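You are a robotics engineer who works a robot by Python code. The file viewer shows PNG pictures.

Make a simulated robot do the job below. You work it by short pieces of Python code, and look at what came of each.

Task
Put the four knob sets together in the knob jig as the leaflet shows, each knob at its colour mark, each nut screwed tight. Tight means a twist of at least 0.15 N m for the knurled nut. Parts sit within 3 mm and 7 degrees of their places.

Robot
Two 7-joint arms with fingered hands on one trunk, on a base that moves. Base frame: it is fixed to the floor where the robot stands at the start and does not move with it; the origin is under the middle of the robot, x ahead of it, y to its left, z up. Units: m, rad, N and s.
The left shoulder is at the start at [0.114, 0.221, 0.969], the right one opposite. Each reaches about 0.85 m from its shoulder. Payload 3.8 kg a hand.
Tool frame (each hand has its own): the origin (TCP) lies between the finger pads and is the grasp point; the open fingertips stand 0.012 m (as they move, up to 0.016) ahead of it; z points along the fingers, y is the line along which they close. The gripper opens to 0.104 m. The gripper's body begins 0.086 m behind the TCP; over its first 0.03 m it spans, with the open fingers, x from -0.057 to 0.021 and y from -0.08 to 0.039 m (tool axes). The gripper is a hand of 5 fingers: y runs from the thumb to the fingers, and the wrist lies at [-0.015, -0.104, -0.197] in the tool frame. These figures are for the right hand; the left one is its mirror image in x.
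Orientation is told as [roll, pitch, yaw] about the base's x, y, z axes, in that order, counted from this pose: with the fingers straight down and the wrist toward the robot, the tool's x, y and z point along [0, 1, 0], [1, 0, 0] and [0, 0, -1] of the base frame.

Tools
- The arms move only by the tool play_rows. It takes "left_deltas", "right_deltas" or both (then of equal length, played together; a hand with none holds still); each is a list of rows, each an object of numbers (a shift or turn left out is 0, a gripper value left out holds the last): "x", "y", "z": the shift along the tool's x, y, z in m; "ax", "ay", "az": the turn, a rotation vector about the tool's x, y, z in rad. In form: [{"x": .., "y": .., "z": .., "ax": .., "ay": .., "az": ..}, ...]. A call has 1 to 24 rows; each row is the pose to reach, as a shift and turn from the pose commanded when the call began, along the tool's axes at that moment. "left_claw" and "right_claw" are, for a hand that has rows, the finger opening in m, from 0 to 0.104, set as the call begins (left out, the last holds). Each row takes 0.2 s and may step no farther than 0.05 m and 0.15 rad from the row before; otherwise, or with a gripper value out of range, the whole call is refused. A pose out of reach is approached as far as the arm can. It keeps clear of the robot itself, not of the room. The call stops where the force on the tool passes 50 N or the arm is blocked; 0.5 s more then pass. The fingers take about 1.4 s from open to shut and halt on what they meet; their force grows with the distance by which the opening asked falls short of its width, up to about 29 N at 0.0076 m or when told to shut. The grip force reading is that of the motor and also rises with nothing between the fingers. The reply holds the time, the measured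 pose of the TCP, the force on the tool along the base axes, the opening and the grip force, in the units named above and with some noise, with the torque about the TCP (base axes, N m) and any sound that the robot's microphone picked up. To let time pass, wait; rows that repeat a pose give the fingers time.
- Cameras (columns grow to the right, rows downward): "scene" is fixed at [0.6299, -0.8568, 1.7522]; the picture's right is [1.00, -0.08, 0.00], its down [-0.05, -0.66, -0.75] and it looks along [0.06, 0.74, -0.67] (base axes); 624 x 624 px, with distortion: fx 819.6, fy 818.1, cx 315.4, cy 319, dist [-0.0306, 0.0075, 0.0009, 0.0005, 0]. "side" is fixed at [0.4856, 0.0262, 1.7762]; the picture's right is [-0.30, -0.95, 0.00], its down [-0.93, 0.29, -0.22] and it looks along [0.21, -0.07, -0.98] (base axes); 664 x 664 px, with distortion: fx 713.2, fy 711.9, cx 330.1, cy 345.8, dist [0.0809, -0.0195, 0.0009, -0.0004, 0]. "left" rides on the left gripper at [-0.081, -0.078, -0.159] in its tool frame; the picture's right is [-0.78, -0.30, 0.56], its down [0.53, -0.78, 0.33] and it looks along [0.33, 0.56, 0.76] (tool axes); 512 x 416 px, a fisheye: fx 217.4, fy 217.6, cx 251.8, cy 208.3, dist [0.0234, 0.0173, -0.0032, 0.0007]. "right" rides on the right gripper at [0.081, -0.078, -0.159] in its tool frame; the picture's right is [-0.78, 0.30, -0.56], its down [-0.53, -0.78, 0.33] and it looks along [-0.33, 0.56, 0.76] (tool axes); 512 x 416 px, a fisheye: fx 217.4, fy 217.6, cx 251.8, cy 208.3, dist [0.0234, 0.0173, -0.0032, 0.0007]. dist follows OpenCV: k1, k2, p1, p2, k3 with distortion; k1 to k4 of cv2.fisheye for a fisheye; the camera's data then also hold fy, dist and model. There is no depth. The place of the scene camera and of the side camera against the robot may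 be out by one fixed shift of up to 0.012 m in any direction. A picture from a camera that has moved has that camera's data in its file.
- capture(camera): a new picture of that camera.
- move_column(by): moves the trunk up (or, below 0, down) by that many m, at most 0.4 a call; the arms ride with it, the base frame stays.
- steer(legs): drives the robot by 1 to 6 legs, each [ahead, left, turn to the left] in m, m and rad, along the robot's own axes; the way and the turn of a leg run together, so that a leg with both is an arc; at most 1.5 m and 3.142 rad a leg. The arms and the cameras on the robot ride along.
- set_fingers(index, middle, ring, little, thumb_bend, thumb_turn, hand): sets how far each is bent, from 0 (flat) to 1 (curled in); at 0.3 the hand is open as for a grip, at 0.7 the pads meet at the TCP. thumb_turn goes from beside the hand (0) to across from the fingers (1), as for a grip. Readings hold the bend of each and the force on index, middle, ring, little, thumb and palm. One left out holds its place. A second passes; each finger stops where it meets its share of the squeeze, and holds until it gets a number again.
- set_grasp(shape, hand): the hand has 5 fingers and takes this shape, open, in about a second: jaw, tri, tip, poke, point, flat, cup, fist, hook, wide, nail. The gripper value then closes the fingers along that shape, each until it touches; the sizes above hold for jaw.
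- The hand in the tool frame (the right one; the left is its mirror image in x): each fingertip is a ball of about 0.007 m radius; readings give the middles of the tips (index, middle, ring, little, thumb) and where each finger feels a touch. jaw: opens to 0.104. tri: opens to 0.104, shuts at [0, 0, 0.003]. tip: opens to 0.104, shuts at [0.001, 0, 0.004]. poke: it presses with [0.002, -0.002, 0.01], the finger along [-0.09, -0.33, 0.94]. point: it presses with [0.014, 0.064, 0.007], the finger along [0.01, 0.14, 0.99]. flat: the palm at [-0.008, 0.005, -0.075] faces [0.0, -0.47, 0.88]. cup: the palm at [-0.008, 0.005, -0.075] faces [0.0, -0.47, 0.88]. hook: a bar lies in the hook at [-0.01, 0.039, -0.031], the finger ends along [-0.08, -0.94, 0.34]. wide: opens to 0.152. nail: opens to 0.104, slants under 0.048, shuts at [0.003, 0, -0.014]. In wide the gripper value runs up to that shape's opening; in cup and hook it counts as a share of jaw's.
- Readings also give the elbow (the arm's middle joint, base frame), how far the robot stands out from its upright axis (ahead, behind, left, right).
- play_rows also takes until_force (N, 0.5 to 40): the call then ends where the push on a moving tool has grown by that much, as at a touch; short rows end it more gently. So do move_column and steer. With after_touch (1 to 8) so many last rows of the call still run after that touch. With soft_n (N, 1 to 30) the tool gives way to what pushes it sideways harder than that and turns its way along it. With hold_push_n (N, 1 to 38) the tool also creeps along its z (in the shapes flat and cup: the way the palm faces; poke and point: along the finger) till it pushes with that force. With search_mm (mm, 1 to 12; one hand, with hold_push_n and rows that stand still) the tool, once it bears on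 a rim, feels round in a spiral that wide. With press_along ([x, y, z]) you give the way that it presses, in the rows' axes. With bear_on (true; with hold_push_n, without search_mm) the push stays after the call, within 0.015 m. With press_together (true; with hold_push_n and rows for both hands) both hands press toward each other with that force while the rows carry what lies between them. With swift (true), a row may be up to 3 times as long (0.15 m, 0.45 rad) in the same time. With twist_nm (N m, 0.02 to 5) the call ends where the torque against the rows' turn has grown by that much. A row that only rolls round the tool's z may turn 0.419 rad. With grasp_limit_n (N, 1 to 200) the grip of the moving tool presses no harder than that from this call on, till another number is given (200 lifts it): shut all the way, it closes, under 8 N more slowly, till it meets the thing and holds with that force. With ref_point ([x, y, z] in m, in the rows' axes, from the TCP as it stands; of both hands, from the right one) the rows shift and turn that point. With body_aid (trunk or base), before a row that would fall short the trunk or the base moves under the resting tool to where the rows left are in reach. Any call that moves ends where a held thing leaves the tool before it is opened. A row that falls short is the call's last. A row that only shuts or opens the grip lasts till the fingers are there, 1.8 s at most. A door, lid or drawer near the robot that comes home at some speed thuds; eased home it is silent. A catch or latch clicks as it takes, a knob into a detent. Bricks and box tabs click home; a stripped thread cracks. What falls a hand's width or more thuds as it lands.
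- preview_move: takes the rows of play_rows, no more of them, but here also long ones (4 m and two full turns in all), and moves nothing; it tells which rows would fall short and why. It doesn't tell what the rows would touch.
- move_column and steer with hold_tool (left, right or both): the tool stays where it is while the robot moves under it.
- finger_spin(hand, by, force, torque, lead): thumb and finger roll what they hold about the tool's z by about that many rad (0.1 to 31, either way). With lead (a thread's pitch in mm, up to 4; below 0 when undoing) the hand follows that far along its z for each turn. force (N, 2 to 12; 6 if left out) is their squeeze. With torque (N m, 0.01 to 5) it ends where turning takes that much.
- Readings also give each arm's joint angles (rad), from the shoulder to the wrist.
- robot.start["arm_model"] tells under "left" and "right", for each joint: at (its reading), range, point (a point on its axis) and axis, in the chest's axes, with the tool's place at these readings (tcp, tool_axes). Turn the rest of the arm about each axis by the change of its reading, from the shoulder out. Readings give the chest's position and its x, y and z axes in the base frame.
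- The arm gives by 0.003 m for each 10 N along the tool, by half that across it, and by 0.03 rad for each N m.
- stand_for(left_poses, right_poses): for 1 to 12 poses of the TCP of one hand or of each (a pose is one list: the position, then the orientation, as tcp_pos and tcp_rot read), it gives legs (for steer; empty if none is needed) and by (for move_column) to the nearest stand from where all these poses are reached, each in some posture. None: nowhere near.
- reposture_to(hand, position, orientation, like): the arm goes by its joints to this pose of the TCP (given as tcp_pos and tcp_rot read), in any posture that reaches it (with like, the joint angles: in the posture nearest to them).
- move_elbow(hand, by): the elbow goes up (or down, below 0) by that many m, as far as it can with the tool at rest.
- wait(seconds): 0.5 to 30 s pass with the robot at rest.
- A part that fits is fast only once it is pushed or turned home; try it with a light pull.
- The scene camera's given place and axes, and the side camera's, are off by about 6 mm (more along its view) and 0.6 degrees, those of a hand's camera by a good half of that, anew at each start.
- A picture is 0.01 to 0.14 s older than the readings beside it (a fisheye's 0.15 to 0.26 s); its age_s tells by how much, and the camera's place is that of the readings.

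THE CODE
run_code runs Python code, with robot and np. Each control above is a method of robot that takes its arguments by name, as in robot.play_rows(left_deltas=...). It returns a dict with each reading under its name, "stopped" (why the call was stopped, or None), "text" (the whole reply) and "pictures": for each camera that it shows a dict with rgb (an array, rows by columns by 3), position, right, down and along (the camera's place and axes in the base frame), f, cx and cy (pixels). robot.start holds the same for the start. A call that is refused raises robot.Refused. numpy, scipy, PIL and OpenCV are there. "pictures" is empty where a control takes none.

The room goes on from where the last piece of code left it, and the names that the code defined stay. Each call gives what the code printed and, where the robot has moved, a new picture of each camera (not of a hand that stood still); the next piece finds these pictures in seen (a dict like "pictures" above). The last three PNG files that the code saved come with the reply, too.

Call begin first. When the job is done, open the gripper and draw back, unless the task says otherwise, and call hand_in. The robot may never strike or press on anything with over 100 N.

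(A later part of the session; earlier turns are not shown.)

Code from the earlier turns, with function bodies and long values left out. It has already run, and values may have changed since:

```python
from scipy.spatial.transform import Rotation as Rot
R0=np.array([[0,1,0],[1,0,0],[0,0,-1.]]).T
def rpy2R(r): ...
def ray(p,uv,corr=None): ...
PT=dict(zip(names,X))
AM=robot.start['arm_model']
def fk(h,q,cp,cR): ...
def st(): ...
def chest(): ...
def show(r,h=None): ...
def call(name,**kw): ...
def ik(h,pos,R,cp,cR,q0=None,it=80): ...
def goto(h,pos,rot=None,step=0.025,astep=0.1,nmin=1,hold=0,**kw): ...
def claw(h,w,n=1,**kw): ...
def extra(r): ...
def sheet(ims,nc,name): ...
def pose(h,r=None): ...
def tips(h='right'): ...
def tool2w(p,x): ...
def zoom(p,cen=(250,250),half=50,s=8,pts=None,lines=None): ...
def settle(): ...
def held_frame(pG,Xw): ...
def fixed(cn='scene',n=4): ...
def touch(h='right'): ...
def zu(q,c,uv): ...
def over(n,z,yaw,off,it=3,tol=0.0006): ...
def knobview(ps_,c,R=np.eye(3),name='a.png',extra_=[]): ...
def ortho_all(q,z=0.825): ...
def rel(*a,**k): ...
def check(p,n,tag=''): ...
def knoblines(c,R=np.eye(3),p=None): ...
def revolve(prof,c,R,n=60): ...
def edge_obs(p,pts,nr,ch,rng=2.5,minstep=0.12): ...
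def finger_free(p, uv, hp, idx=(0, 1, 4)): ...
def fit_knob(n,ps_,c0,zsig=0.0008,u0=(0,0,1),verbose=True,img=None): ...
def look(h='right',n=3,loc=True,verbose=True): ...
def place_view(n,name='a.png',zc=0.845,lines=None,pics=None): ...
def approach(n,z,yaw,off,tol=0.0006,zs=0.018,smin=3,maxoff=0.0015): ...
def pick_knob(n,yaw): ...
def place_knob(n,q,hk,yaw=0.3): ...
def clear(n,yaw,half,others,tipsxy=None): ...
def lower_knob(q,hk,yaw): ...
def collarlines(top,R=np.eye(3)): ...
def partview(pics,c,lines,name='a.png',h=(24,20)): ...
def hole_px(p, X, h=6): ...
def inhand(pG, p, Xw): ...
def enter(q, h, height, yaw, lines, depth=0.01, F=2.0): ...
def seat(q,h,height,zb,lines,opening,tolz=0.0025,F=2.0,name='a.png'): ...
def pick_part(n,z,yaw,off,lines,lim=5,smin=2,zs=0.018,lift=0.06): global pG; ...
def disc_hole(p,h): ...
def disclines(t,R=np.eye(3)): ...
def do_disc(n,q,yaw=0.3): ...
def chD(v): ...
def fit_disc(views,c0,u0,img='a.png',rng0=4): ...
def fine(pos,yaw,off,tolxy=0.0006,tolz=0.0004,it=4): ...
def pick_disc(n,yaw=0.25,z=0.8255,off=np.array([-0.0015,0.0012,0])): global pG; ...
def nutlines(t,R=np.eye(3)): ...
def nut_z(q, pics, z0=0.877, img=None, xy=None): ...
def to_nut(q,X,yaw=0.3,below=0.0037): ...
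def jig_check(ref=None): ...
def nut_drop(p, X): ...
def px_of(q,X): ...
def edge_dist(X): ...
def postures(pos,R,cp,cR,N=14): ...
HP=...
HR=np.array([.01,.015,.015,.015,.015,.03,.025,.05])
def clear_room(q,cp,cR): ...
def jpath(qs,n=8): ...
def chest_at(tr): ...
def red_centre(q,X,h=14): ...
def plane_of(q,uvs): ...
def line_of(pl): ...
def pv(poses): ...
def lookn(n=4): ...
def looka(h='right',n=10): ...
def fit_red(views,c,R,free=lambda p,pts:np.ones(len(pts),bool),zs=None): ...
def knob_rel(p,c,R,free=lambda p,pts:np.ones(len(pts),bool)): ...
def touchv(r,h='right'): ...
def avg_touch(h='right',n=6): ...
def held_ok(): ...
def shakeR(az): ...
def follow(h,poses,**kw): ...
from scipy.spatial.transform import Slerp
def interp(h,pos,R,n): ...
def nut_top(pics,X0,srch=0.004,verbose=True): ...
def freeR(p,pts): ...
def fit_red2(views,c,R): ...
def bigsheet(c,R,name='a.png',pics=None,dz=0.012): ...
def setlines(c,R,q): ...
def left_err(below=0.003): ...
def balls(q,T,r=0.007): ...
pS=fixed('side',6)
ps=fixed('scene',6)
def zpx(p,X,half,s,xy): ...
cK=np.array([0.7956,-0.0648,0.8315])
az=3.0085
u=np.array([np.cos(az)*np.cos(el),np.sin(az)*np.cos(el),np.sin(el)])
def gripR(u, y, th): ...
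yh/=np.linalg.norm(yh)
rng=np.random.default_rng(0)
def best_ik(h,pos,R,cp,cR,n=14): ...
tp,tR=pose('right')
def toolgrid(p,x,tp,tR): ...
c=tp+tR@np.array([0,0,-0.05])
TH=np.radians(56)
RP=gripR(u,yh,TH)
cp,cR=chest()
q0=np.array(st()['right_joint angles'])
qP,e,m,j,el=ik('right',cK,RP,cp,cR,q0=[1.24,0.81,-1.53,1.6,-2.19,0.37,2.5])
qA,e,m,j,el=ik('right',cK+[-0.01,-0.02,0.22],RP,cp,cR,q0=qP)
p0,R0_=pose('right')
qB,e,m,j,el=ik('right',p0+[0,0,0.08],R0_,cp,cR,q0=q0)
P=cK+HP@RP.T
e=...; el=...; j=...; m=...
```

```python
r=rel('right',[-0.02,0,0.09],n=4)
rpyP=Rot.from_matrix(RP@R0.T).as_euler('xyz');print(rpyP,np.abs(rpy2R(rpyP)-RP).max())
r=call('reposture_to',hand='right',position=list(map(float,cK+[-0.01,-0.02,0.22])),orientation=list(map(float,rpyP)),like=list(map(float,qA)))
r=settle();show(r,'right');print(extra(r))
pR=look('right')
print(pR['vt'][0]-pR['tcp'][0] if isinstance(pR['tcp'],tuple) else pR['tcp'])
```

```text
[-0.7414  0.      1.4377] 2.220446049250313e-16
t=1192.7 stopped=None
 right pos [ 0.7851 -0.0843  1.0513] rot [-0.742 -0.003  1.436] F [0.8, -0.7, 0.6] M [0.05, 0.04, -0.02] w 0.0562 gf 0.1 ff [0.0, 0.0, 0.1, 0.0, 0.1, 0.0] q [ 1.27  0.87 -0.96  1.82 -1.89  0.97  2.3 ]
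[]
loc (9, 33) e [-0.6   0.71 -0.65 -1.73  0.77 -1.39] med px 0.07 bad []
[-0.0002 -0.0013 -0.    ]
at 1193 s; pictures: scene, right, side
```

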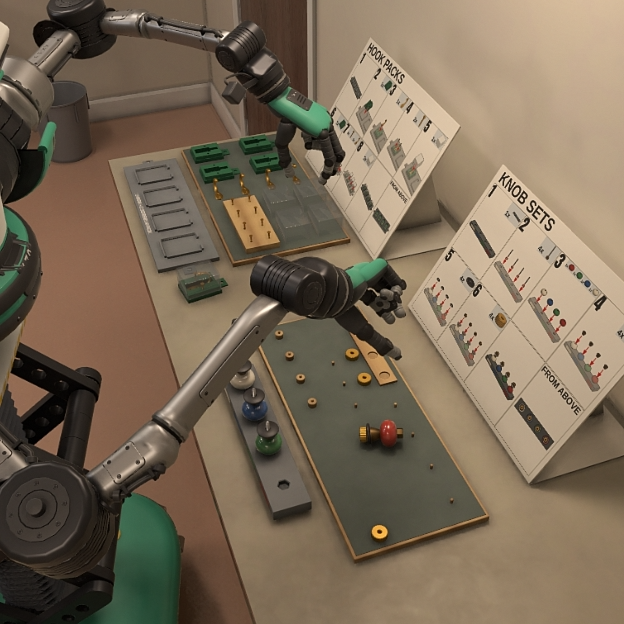

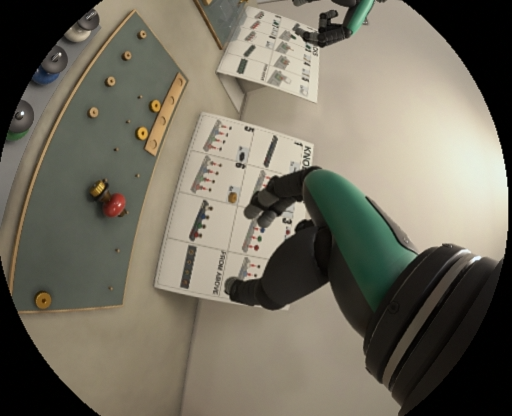

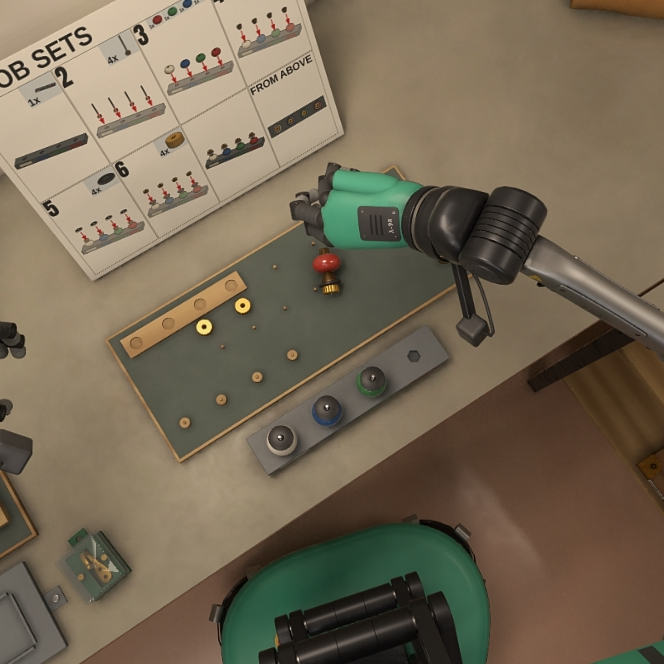

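```python
pS=fixed('side',8);ps=fixed('scene',8);pR=look('right',n=6)
def Rof(u):
    x=np.cross([0,1.,0],u);x/=np.linalg.norm(x);return np.c_[x,np.cross(u,x),u]
freeR0=freeR
freeR=lambda p,pts:np.ones(len(pts),bool)
c1=fit_red2([pS,ps,pR],cK,Rof(u))
bigsheet(c1,Rof(u),pics=(pR,pS,ps))
```

```text
loc (9, 33) e [-0.61  0.7  -0.65 -1.73  0.79 -1.39] med px 0.07 bad []
  knob [ 0.7951 -0.0646  0.8317] grow [-0.44 -0.51 -0.54] [32, 33, 33]
at 1193 s; pictures: a.png
```

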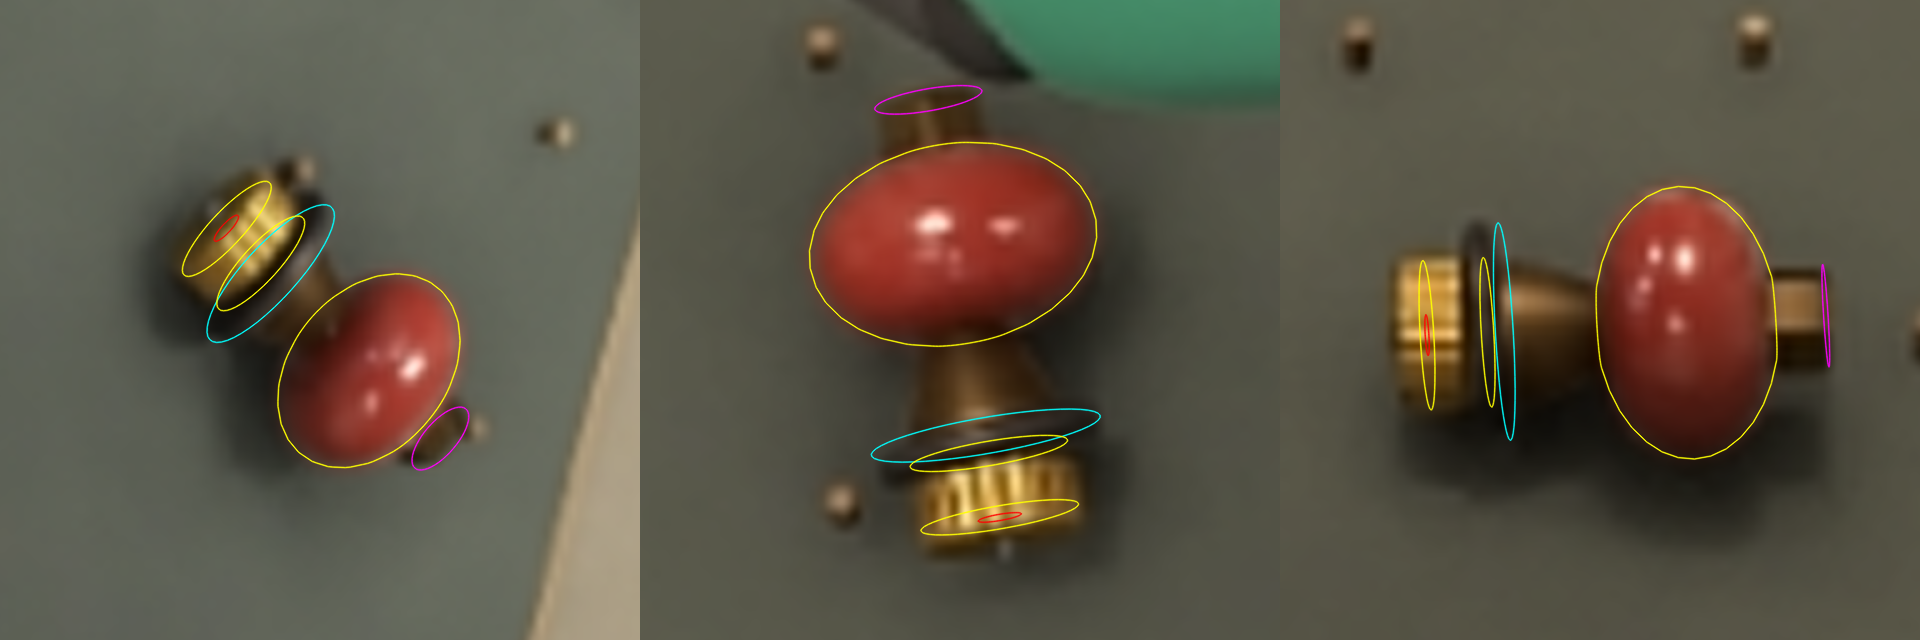

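```python
cK=c1.copy();offK=np.array([-0.0014,0.001,0.0033])
r=goto('right',cK+[0,0,0.10]-RP@offK,RP,step=0.02);settle()
p=look()
r=goto('right',cK+[0,0,0.045]-RP@offK,RP,step=0.008,until_force=4);r=settle();show(r,'right')
pR=look();print(np.round((cK+[0,0,0.045]-tool2w(pR,offK))*1e3,2))
pS=fixed('side',4);ps=fixed('scene',4)
G=np.r_[PT['Q3'][:2],0.88]
sheet([zoom(ps,px_of(ps,G),60,5),zoom(pS,px_of(pS,G),60,5),zoom(pR,px_of(pR,cK),60,5,lines=setlines(cK,Rof(u),pR))],3,'a.png')
```

```text
loc (3, 14) e [-0.39  2.37 -0.8  -1.33  0.47  0.39] med px 0.07 bad []
t=1197.8 stopped=None
 right pos [ 0.7923 -0.0643  0.8822] rot [-0.741  0.004  1.438] F [0.4, -0.6, 0.0] M [0.0, -0.02, -0.04] w 0.0562 gf 0.0 ff [0.0, 0.0, 0.0, 0.0, 0.1, 0.1] q [ 1.    0.79 -1.08  1.7  -2.12  0.66  2.27]
loc (0, 13) e [-0.19  1.43  0.51 -3.28  1.31  1.97] med px 0.06 bad []
[-1.38  0.61 -0.76]
at 1198 s; pictures: scene, right, side, a.png
```

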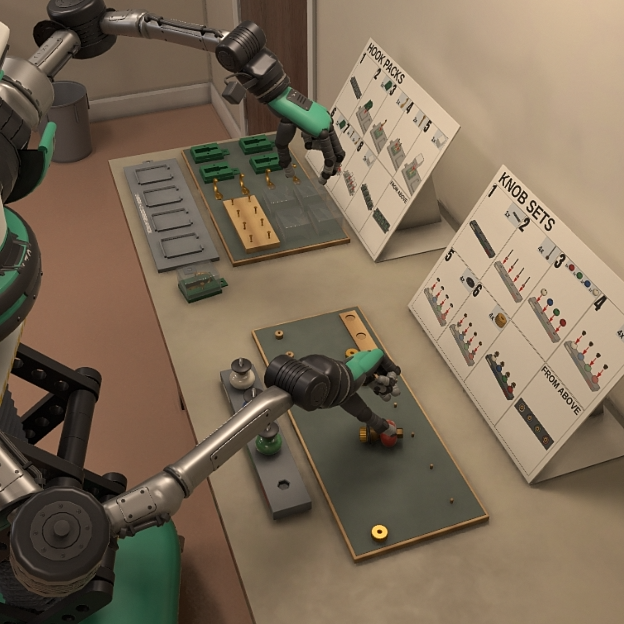

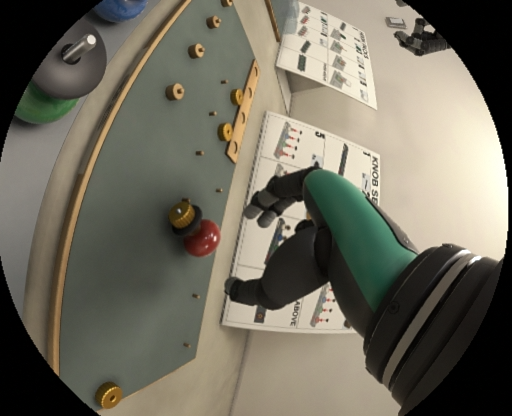

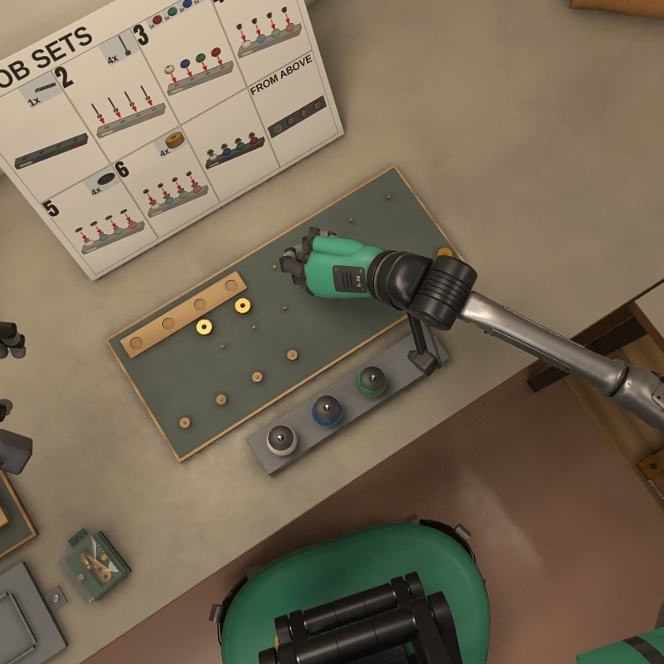

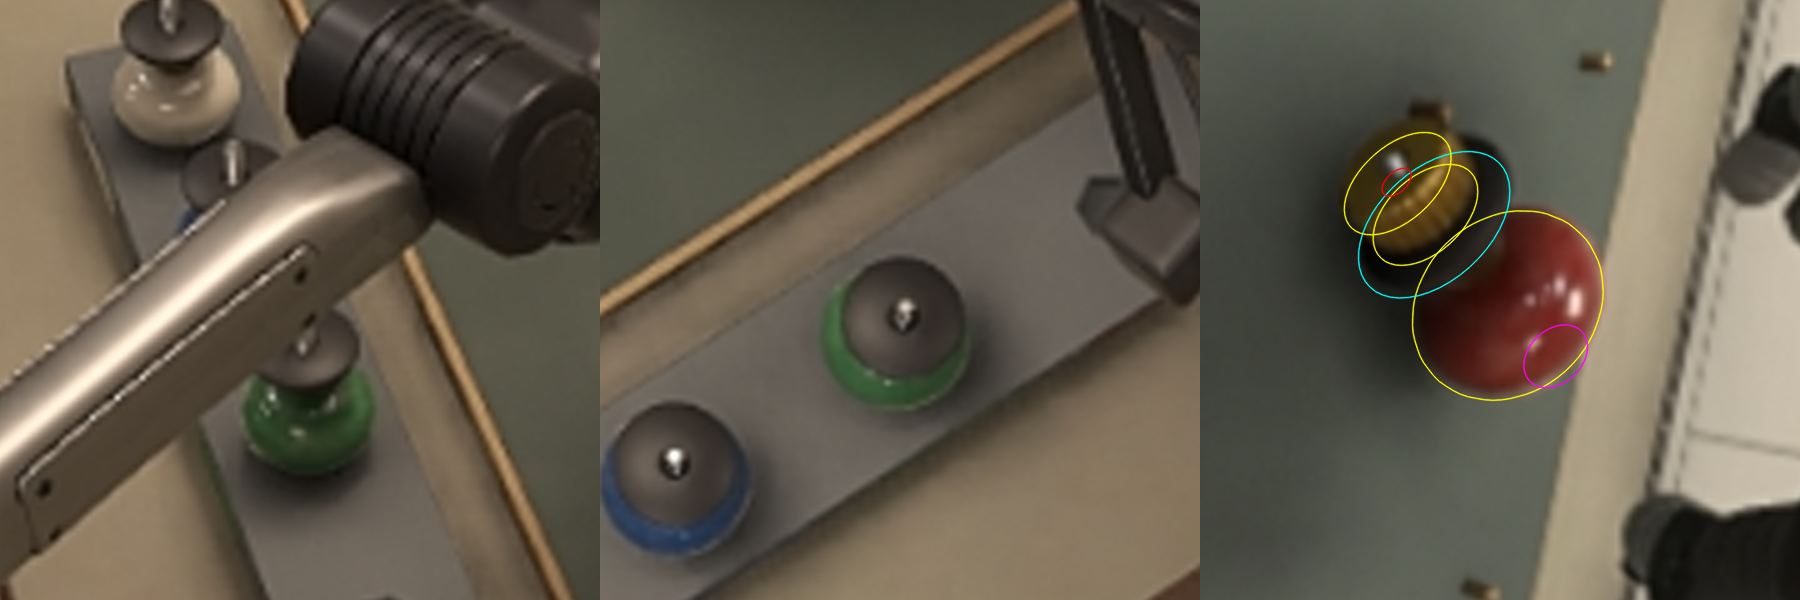

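```python
e=cK+[0,0,0.018]-tool2w(pR,offK)
r=rel('right',e,n=8,until_force=3);print(r['stopped']);settle()
pR=look();c2=fit_red2([pR],cK,Rof(u)) if False else cK
e=cK-tool2w(pR,offK);print(np.round(e*1e3,2))
r=rel('right',e,n=9,until_force=2.5);print(r['stopped']);r=settle();show(r,'right');print(touch())
pR=look();print(np.round((cK-tool2w(pR,offK))*1e3,2),np.round(Rot.from_matrix(RP@pR['vt'][1].T).as_rotvec()*1e3,1))
pS=fixed('side',4);ps=fixed('scene',4)
T=tool2w(pR,tips()[[0,1,4]]+[-0.0014,0.001,0])
sheet([zoom(q,px_of(q,cK),40,8,lines=setlines(cK,Rof(u),q)[:1],pts=T) for q in (pR,ps,pS)],3,'a.png')
```

```text
None
loc (0, 13) e [-0.58  0.78  0.94 -0.43  1.6   1.3 ] med px 0.06 bad []
[ -0.4    1.56 -17.27]
None
t=1203.1 stopped=None
 right pos [ 0.7924 -0.0629  0.8352] rot [-0.741  0.004  1.438] F [0.1, 1.7, -0.3] M [0.01, -0.03, 0.01] w 0.0562 gf 0.1 ff [0.0, 0.0, 0.0, 0.0, 0.0, 0.1] q [ 0.95  0.76 -1.12  1.63 -2.16  0.57  2.25]
None
loc (0, 12) e [-0.06  1.01  0.25 -2.87 -0.56  1.65] med px 0.05 bad []
[ 0.04 -0.57  0.23] [ 0.9 -1.   0.9]
at 1203 s; pictures: scene, right, side, a.png
```

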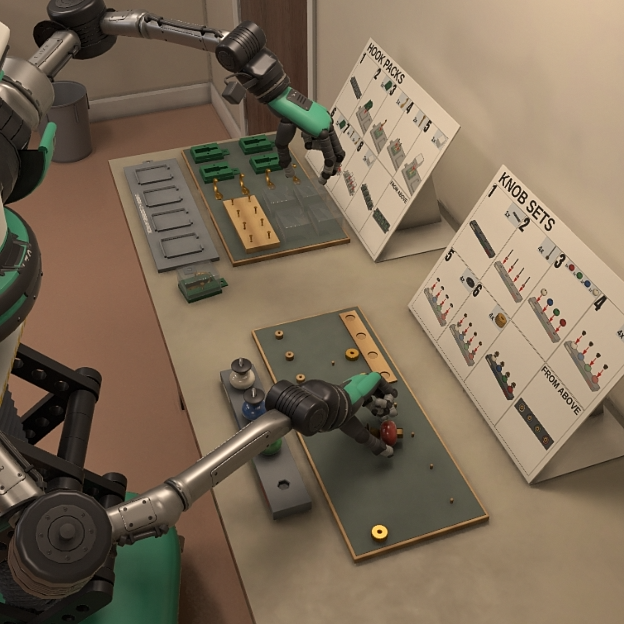

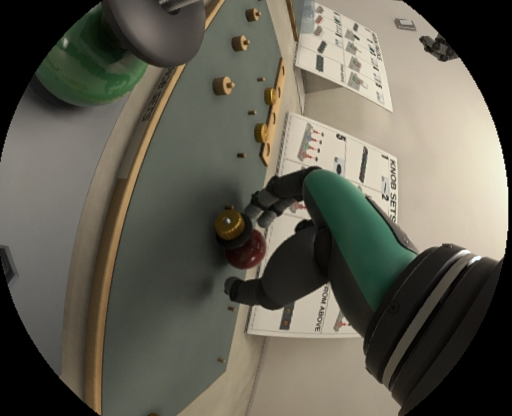

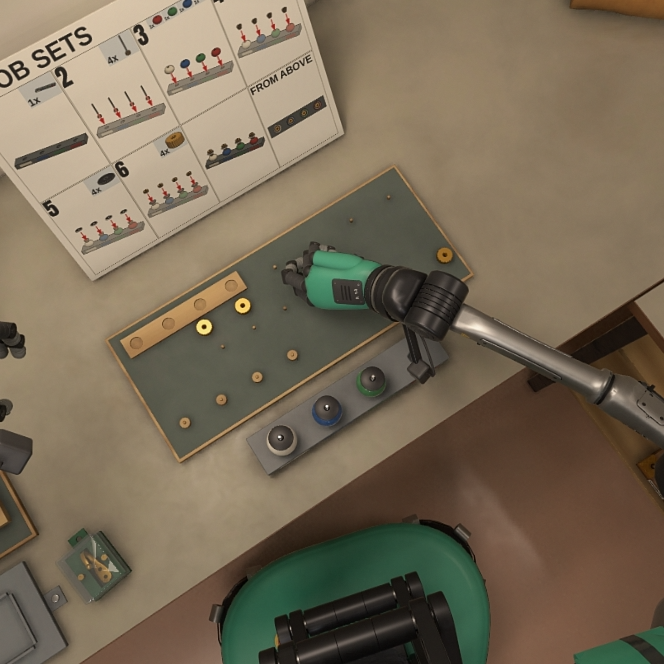

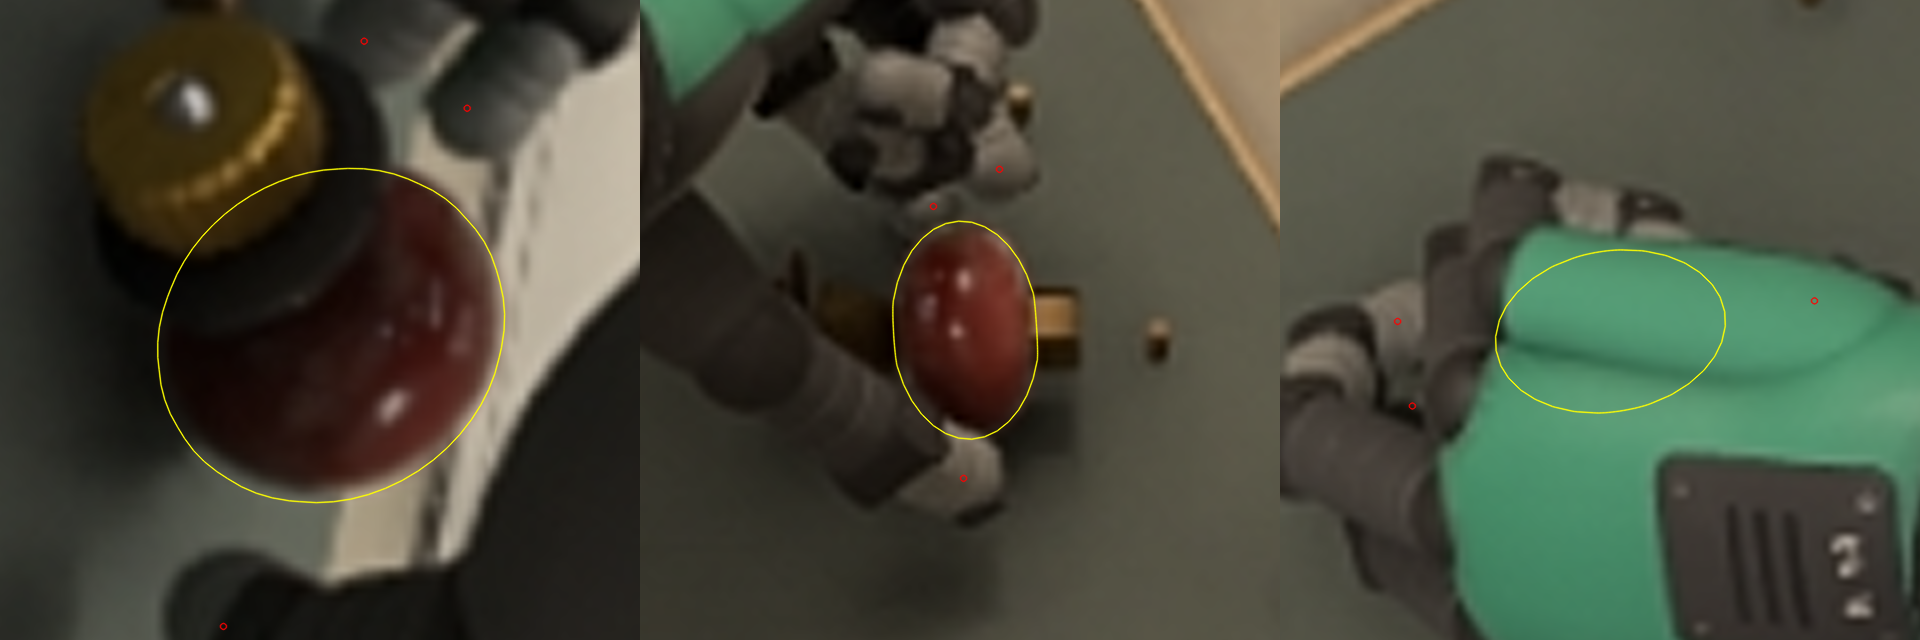

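```python
pG=pR
r=claw('right',0.0,n=4,grasp_limit_n=7);r=settle();show(r,'right');print(touch());print(tips())
pR=look();ps=fixed('scene',4)
c2=fit_red2([pR,ps],cK,Rof(u));print('knob in hand',np.round(held_frame(pR,c2)*1e3,2))
bigsheet(c2,Rof(u),pics=(pR,ps))
```

```text
t=1206.0 stopped=None
 right pos [ 0.7924 -0.063   0.8354] rot [-0.741  0.005  1.438] F [-0.1, 0.3, 0.9] M [-0.01, 0.02, 0.03] w 0.0300 gf 5.4 ff [2.8, 2.2, 0.1, 0.0, 5.0, 0.0] q [ 0.95  0.76 -1.12  1.63 -2.16  0.57  2.25]
right_touch: [[0.0043, 0.0172, 0.0048], [-0.0046, 0.0169, 0.0027], -, -, [0.0016, -0.0189, 0.0034]]
[[ 0.0091  0.0212  0.0034]
 [-0.0082  0.0211  0.0031]
 [-0.024  -0.0058 -0.0634]
 [-0.0364 -0.0055 -0.0701]
 [-0.0002 -0.0254  0.0034]]
loc (0, 12) e [-0.09  0.98  0.27 -2.76 -0.51  1.64] med px 0.05 bad []
  knob [ 0.7961 -0.0645  0.8312] grow [-1.15 -0.99] [28, 18]
knob in hand [-1.91  0.86  4.4 ]
at 1206 s; pictures: scene, right, side, a.png
```

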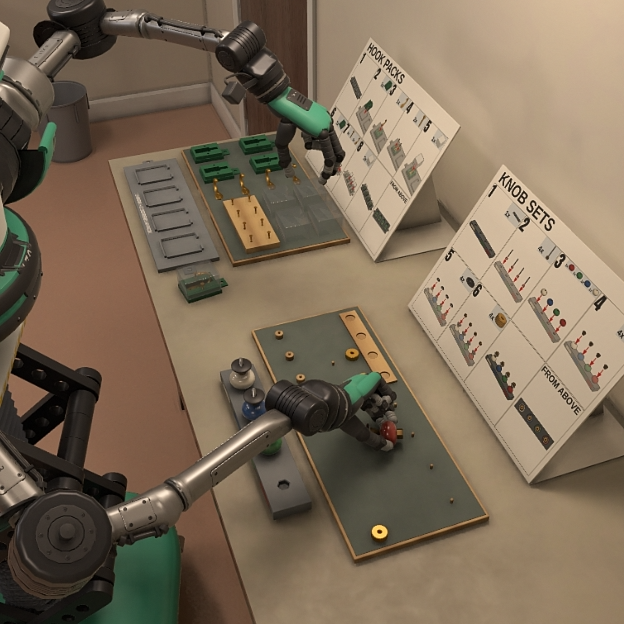

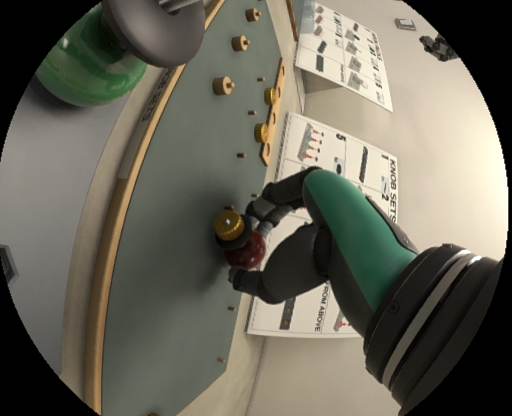

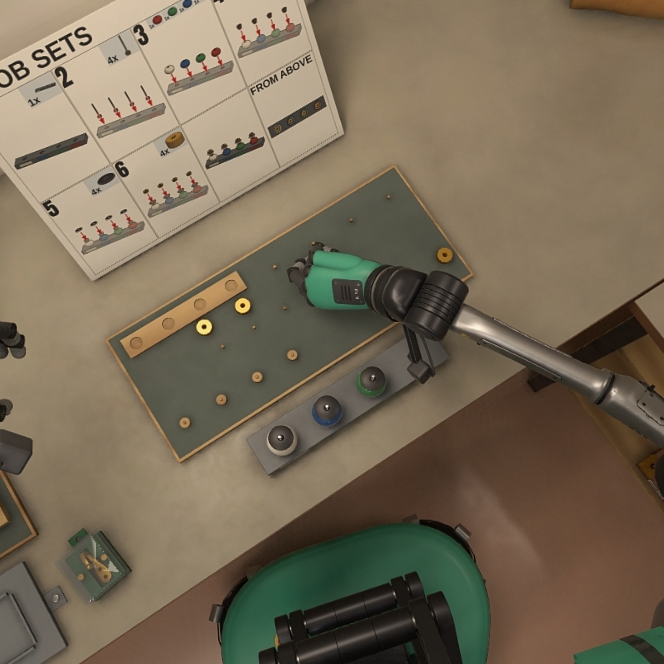

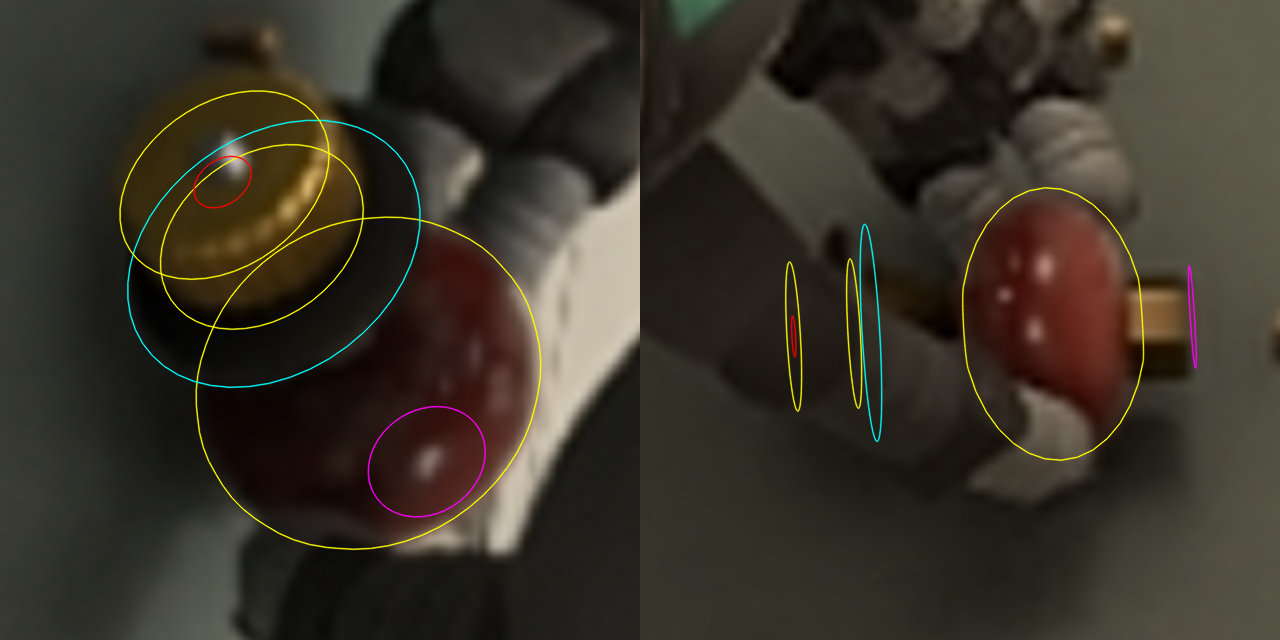

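```python
pA=pR
r=claw('right',0.0,n=3,grasp_limit_n=11);r=settle();print(r['right_width'],r['right_finger forces'],touch())
pB=look(verbose=False)
r=rel('right',[0,0,0.015],n=6);r=call('wait',seconds=1.5);print(r['right_width'],r['right_finger forces'],r['right_force'],touch())
pR=look();ps=fixed('scene',4)
uv=px_of(pA,cK+u*0.015)
sheet([zoom(q,uv,40,6) for q in (pA,pB,pR)]+[zoom(ps,px_of(ps,cK+[0,0,0.015]),30,8)],4,'a.png')
```

```text
0.0307 [4.7, 4.1, 0.1, 0.1, 9.1, 0.0] right_touch: [[0.0058, 0.0166, 0.0051], [-0.005, 0.0178, 0.0036], -, -, [0.0017, -0.0201, 0.004]]
0.0289 [5.9, 5.4, 0.0, 0.1, 10.1, 0.1] [-0.1, -0.1, -1.3] right_touch: [[0.0064, 0.0173, 0.0041], [-0.0054, 0.0164, 0.0032], -, -, [0.0004, -0.0195, 0.004]]
loc (0, 13) e [-0.18  1.98 -0.24 -3.39  0.25  1.63] med px 0.08 bad []
at 1211 s; pictures: scene, right, side, a.png
```

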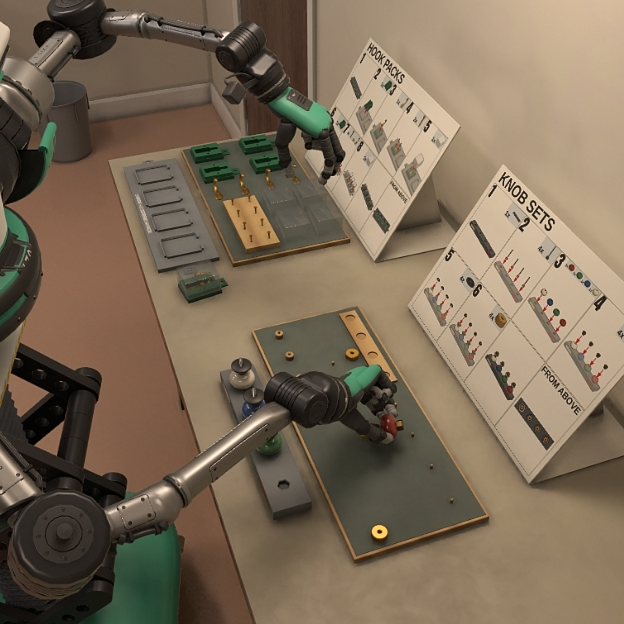

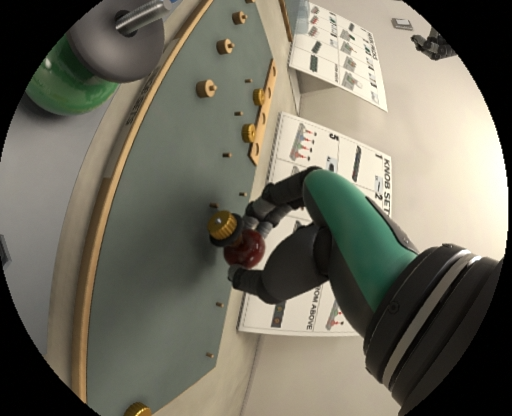

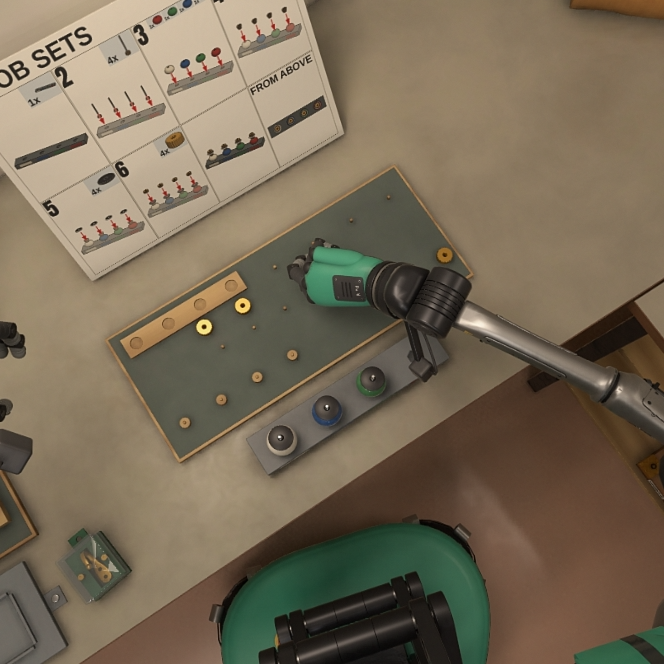

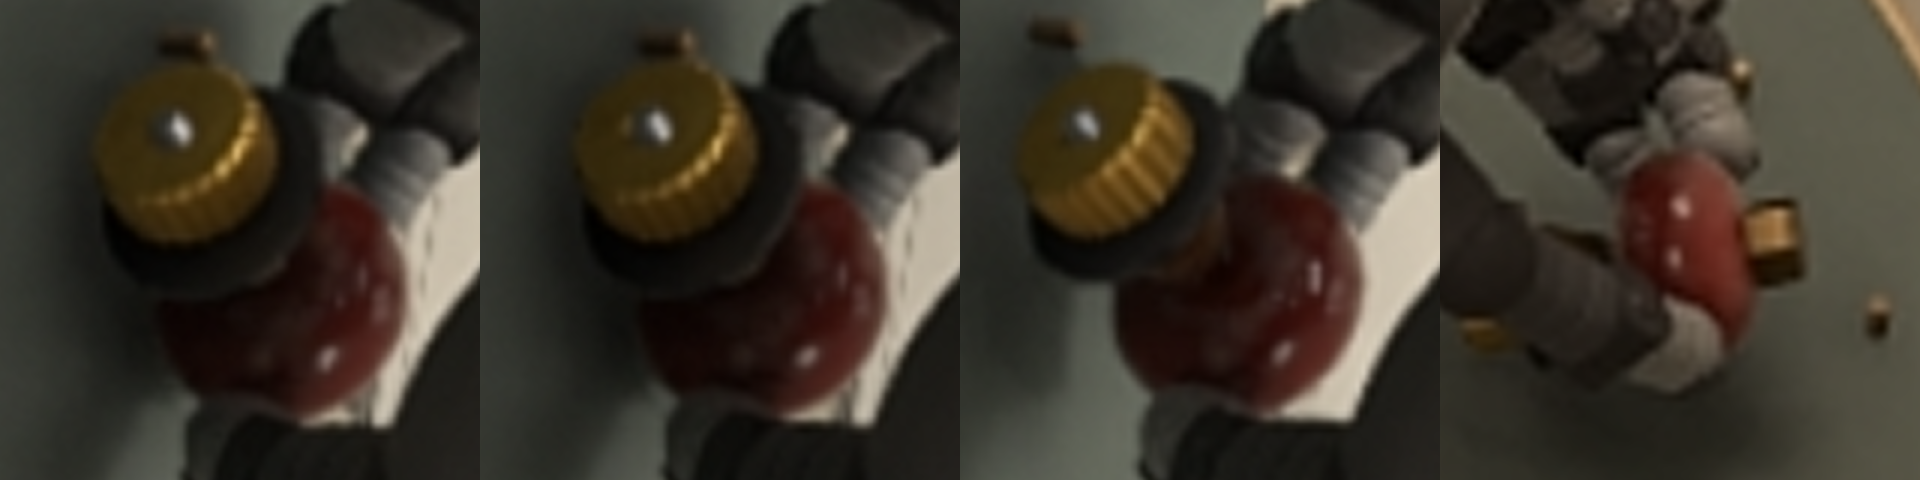

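```python
def tip_px(p,uv0,h=7):
    # bright bolt tip near uv0
    g=p['rgb'].astype(float);x0,y0=int(round(uv0[0])),int(round(uv0[1]));W=g[y0-h:y0+h+1,x0-h:x0+h+1];b=W[...,2]
    w=np.clip(b-0.5*(b.max()+np.median(b)),0,None);yy,xx=np.mgrid[-h:h+1,-h:h+1];return np.array([x0+(w*xx).sum()/w.sum(),y0+(w*yy).sum()/w.sum()])
def axis_from(p,uv,c,L=0.0425):
    t,d=ray(p,uv,p['corr']);d=d[0];b=d@(t-c);q=b*b-((t-c)@(t-c)-L*L);s=-b-np.sqrt(max(q,0));return (t+s*d-c)/L
hK=np.array([-0.0014,0.001,0.0033])
for q,uv0 in [(pA,(228,221)),(pB,(228,221)),(pR,(220,220))]:
    a=tip_px(q,uv0);ut=axis_from(q,a,tool2w(q,hK))@q['vt'][1];print(np.round(a,2),np.round(ut,3),'th %.1f'%np.degrees(np.arctan2(ut[0],-ut[2])))
for k in range(3):
    r=call('wait',seconds=2);q=look(verbose=False);a=tip_px(q,a);uw=axis_from(q,a,tool2w(q,hK));ut=uw@q['vt'][1];print(np.round(a,2),np.round(ut,3),'th %.1f'%np.degrees(np.arctan2(ut[0],-ut[2])),np.round(tool2w(q,hK)+uw*0.0425,4),r['right_finger forces'],r['right_width'])
```

```text
[227.68 221.09] [ 0.786 -0.012 -0.618] th 51.8
[227.55 220.62] [ 0.79  -0.003 -0.613] th 52.2
[218.83 220.19] [ 0.891 -0.002 -0.454] th 63.0
[218.74 220.86] [ 0.888 -0.017 -0.459] th 62.7 [ 0.7537 -0.0602  0.8359] [5.9, 5.1, 0.1, 0.1, 10.0, 0.0] 0.0289
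[218.74 220.86] [ 0.889 -0.017 -0.458] th 62.7 [ 0.7537 -0.0602  0.8359] [5.8, 5.1, 0.1, 0.0, 9.9, 0.0] 0.0289
[219.12 220.56] [ 0.886 -0.01  -0.464] th 62.4 [ 0.7537 -0.0599  0.8361] [5.5, 3.6, 0.1, 0.0, 9.4, 0.0] 0.0293
at 1217 s; pictures: scene, side
```

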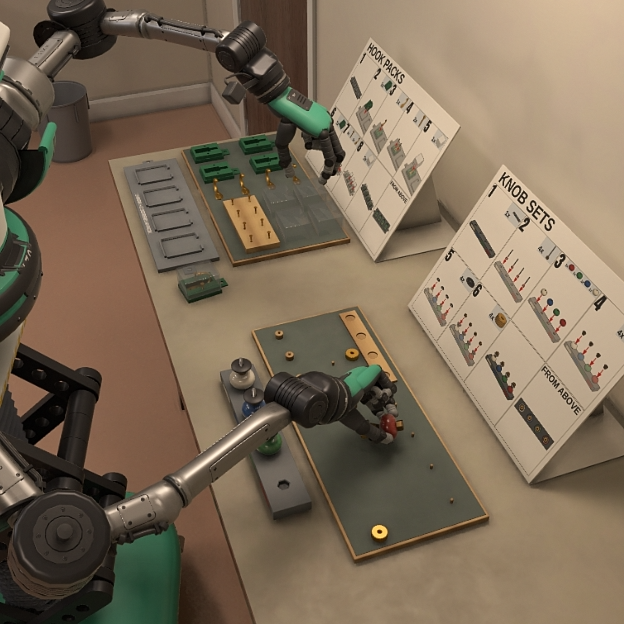

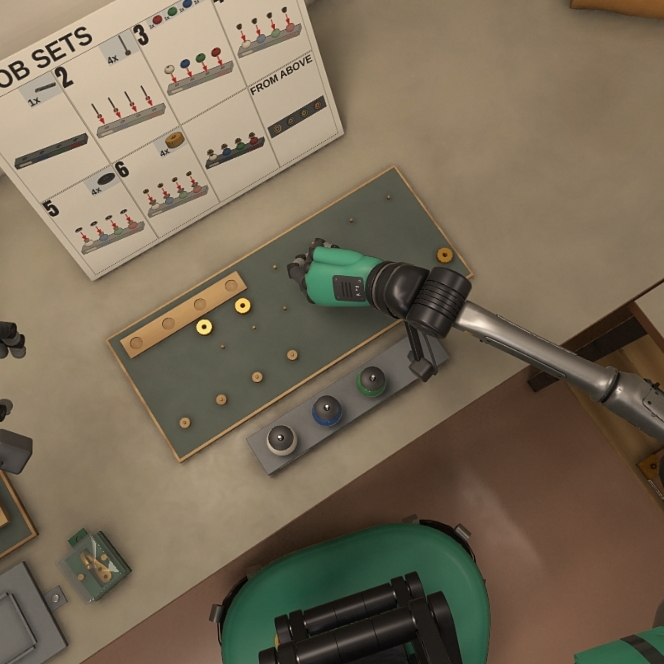

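```python
def RQf(az_,th=np.radians(59)):
    a=np.radians(az_-90);return gripR(np.array([0,0,1.]),np.array([np.cos(a),np.sin(a),0]),th)
HP2=np.array([[0.009,0.021,0.0035],[-0.008,0.021,0.0035],[0,-0.025,0.0035],[0.01,0.045,-0.04],[-0.01,0.05,-0.04],[-0.028,0.028,-0.034],[-0.026,0,-0.038],[-0.044,0.018,-0.048],[-0.04,-0.003,-0.052],[-0.048,0.015,-0.09],[-0.045,-0.03,-0.12],[0,-0.03,-0.06],[0.081,-0.078,-0.159],[0.095,-0.088,-0.175],[-0.015,-0.104,-0.197]])
HR2=np.array([.008,.008,.008,.01,.01,.009,.008,.008,.008,.011,.014,.014,.02,.022,.055])
cp,cR=chest();q=np.array(st()['right_joint angles']);p0,R0_=pose('right')
pM=np.array([0.785,-0.10,0.905])
RQ=RQf(68);print('angle',np.linalg.norm(Rot.from_matrix(RQ@R0_.T).as_rotvec()))
sl=Slerp([0,1],Rot.from_matrix([R0_,RQ]));ut=np.array([np.sin(1.03),0,-np.cos(1.03)])
for s in np.linspace(0,1,13):
    R=sl(s).as_matrix();q,e,m,j,el=ik('right',pM,R,cp,cR,q0=q,it=20);P=pM+HP2@R.T;k=(P[:,2]-HR2).argmin()
    print(round(s,2),np.round(q,2),round(e,4),round(m,2),'u',np.round(R@ut,2),'low',k,np.round(P[k]-[0,0,HR2[k]],3),'cam',np.round(P[12],3),'elb',np.round(el,2))
```

```text
angle 2.3473738076924233
0.0 [ 1.02  0.91 -1.05  1.77 -2.    0.68  2.2 ] 0.0 0.75 u [-0.97  0.13 -0.2 ] low 0 [ 0.783 -0.079  0.888] cam [ 0.609 -0.156  0.968] elb [ 0.39 -0.39  1.06]
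0.08 [ 0.98  0.9  -1.    1.75 -1.97  0.66  2.33] 0.0 0.67 u [-0.96  0.25 -0.09] low 2 [ 0.781 -0.124  0.891] cam [ 0.609 -0.146  0.975] elb [ 0.39 -0.39  1.05]
0.17 [ 0.93  0.89 -0.93  1.73 -1.95  0.64  2.47] 0.0 0.54 u [-0.93  0.36  0.03] low 2 [ 0.778 -0.123  0.888] cam [ 0.611 -0.138  0.984] elb [ 0.38 -0.39  1.04]
0.25 [ 0.86  0.87 -0.85  1.72 -1.94  0.64  2.6 ] 0.0 0.4 u [-0.88  0.44  0.16] low 2 [ 0.775 -0.12   0.886] cam [ 0.614 -0.132  0.993] elb [ 0.38 -0.38  1.03]
0.33 [ 0.77  0.83 -0.73  1.71 -1.96  0.66  2.73] 0.0 0.27 u [-0.81  0.5   0.3 ] low 2 [ 0.772 -0.117  0.884] cam [ 0.619 -0.127  1.003] elb [ 0.37 -0.38  1.02]
0.42 [ 0.65  0.74 -0.55  1.71 -2.01  0.72  2.84] 0.0 0.16 u [-0.73  0.53  0.44] low 2 [ 0.769 -0.114  0.883] cam [ 0.625 -0.124  1.013] elb [ 0.36 -0.36  0.99]
0.5 [ 0.52  0.56 -0.32  1.71 -2.11  0.84  2.9 ] 0.0 0.1 u [-0.63  0.53  0.57] low 2 [ 0.767 -0.11   0.883] cam [ 0.631 -0.123  1.022] elb [ 0.35 -0.32  0.95]
0.58 [ 0.44  0.3  -0.07  1.71 -2.25  1.    2.91] 0.0 0.09 u [-0.52  0.5   0.69] low 2 [ 0.765 -0.106  0.883] cam [ 0.639 -0.125  1.031] elb [ 0.34 -0.26  0.91]
0.67 [ 0.42  0.05  0.12  1.72 -2.39  1.13  2.92] 0.0 0.08 u [-0.41  0.44  0.8 ] low 2 [ 0.763 -0.102  0.885] cam [ 0.647 -0.128  1.039] elb [ 0.34 -0.19  0.9 ]
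0.75 [ 0.43 -0.13  0.27  1.73 -2.51  1.2   2.97] 0.0 0.03 u [-0.3   0.36  0.88] low 2 [ 0.762 -0.098  0.886] cam [ 0.655 -0.133  1.046] elb [ 0.34 -0.14  0.9 ]
0.83 [ 0.47 -0.32  0.43  1.74 -2.63  1.26  3.  ] 0.0002 0.0 u [-0.19  0.26  0.95] low 2 [ 0.762 -0.094  0.889] cam [ 0.663 -0.14   1.051] elb [ 0.35 -0.09  0.92]
0.92 [ 0.53 -0.4   0.56  1.76 -2.74  1.29  3.  ] 0.0387 0.0 u [-0.09  0.14  0.99] low 1 [ 0.806 -0.108  0.891] cam [ 0.671 -0.149  1.055] elb [ 0.36 -0.07  0.93]
1.0 [ 0.59 -0.4   0.68  1.8  -2.84  1.33  3.  ] 0.1101 0.0 u [0. 0. 1.] low 7 [ 0.778 -0.166  0.884] cam [ 0.677 -0.158  1.056] elb [ 0.37 -0.08  0.94]
at 1217 s; pictures: none, as the robot has not moved
```

```python
q=np.array(st()['right_joint angles'])
pM=np.array([0.785,-0.10,0.93]);pM2=np.array([0.76,-0.12,0.94])
qa,e,m,j,el=ik('right',pM,R0_,cp,cR,q0=q,it=20);print(np.round(qa,2),e,m,el)
for az_ in [55,68]:
  RQ=RQf(az_)
  qb,e,m,j,el=ik('right',pM2,RQ,cp,cR,q0=np.r_[qa[:4],0.78,-0.48,0.99],it=16);print(az_,np.round(qb,2),e,m,el)
  for q in jpath([qa,qb],10):
    p_,R,pts,ax=fk('right',q,cp,cR);P=p_+HP2@R.T;k=(P[:,2]-HR2).argmin()
    print(np.round(p_,3),'u',np.round(R@ut,2),'low',k,np.round(P[k]-[0,0,HR2[k]],3),'cam',np.round(P[12],3),'elb',np.round(pts[3],2))
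```

```text
[ 1.06  0.92 -1.03  1.79 -1.98  0.73  2.21] 2.5939674549599696e-16 0.7230016024433368 [ 0.3925 -0.3908  1.0662]
55 [ 0.45  0.93 -0.56  2.03  0.29 -0.72  1.96] 3.044677904212694e-16 0.4795666190868113 [ 0.3082 -0.3985  1.0012]
[ 0.768 -0.057  0.946] u [-0.98  0.14 -0.11] low 2 [ 0.767 -0.08   0.929] cam [ 0.597 -0.133  1.   ] elb [ 0.39 -0.39  1.06]
[ 0.756 -0.027  0.973] u [-0.99  0.17 -0.01] low 2 [ 0.754 -0.047  0.95 ] cam [ 0.586 -0.114  1.013] elb [ 0.38 -0.39  1.05]
[ 0.751 -0.013  1.003] u [-0.97  0.21  0.1 ] low 2 [ 0.748 -0.028  0.975] cam [ 0.58  -0.1    1.031] elb [ 0.37 -0.39  1.04]
[ 0.754 -0.013  1.029] u [-0.94  0.25  0.24] low 2 [ 0.748 -0.023  0.999] cam [ 0.578 -0.093  1.052] elb [ 0.36 -0.39  1.03]
[ 0.763 -0.026  1.047] u [-0.88  0.27  0.4 ] low 14 [ 0.614 -0.192  0.998] cam [ 0.582 -0.092  1.073] elb [ 0.35 -0.39  1.03]
[ 0.774 -0.047  1.051] u [-0.78  0.27  0.57] low 14 [ 0.606 -0.194  0.992] cam [ 0.59  -0.098  1.09 ] elb [ 0.35 -0.4   1.02]
[ 0.783 -0.071  1.041] u [-0.64  0.24  0.73] low 14 [ 0.598 -0.196  0.987] cam [ 0.602 -0.109  1.102] elb [ 0.34 -0.4   1.02]
[ 0.786 -0.094  1.016] u [-0.46  0.18  0.87] low 14 [ 0.59  -0.199  0.982] cam [ 0.616 -0.123  1.107] elb [ 0.33 -0.4   1.01]
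[ 0.779 -0.111  0.981] u [-0.24  0.1   0.97] low 8 [ 0.745 -0.166  0.962] cam [ 0.63  -0.138  1.103] elb [ 0.32 -0.4   1.01]
[ 0.76 -0.12  0.94] u [0. 0. 1.] low 7 [ 0.738 -0.183  0.919] cam [ 0.642 -0.153  1.091] elb [ 0.31 -0.4   1.  ]
68 [ 0.64  1.08 -0.76  1.92  0.72 -0.45  1.66] 9.331884780194222e-17 0.5923793743715109 [ 0.32   -0.422   1.0461]
[ 0.765 -0.065  0.94 ] u [-0.99  0.13 -0.09] low 2 [ 0.765 -0.089  0.924] cam [ 0.596 -0.142  1.   ] elb [ 0.39 -0.39  1.06]
[ 0.752 -0.041  0.961] u [-0.99  0.15  0.02] low 2 [ 0.75  -0.062  0.939] cam [ 0.587 -0.13   1.013] elb [ 0.38 -0.4   1.06]
[ 0.747 -0.029  0.986] u [-0.97  0.18  0.14] low 2 [ 0.744 -0.046  0.96 ] cam [ 0.582 -0.122  1.029] elb [ 0.37 -0.4   1.06]
[ 0.751 -0.03   1.009] u [-0.94  0.21  0.28] low 2 [ 0.744 -0.042  0.98 ] cam [ 0.581 -0.118  1.048] elb [ 0.36 -0.4   1.05]
[ 0.76  -0.041  1.025] u [-0.87  0.23  0.43] low 2 [ 0.749 -0.048  0.995] cam [ 0.586 -0.12   1.067] elb [ 0.36 -0.41  1.05]
[ 0.771 -0.059  1.029] u [-0.77  0.24  0.59] low 14 [ 0.62  -0.223  0.993] cam [ 0.596 -0.126  1.084] elb [ 0.35 -0.41  1.05]
[ 0.78  -0.081  1.02 ] u [-0.63  0.22  0.75] low 14 [ 0.615 -0.229  0.988] cam [ 0.609 -0.136  1.095] elb [ 0.34 -0.41  1.05]
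[ 0.783 -0.1    1.   ] u [-0.45  0.17  0.88] low 2 [ 0.763 -0.092  0.978] cam [ 0.624 -0.15   1.101] elb [ 0.33 -0.42  1.05]
[ 0.777 -0.114  0.971] u [-0.23  0.09  0.97] low 2 [ 0.756 -0.103  0.955] cam [ 0.639 -0.165  1.099] elb [ 0.33 -0.42  1.05]
[ 0.76 -0.12  0.94] u [0. 0. 1.] low 7 [ 0.753 -0.186  0.919] cam [ 0.652 -0.178  1.091] elb [ 0.32 -0.42  1.05]
at 1217 s; pictures: none, as the robot has not moved
```

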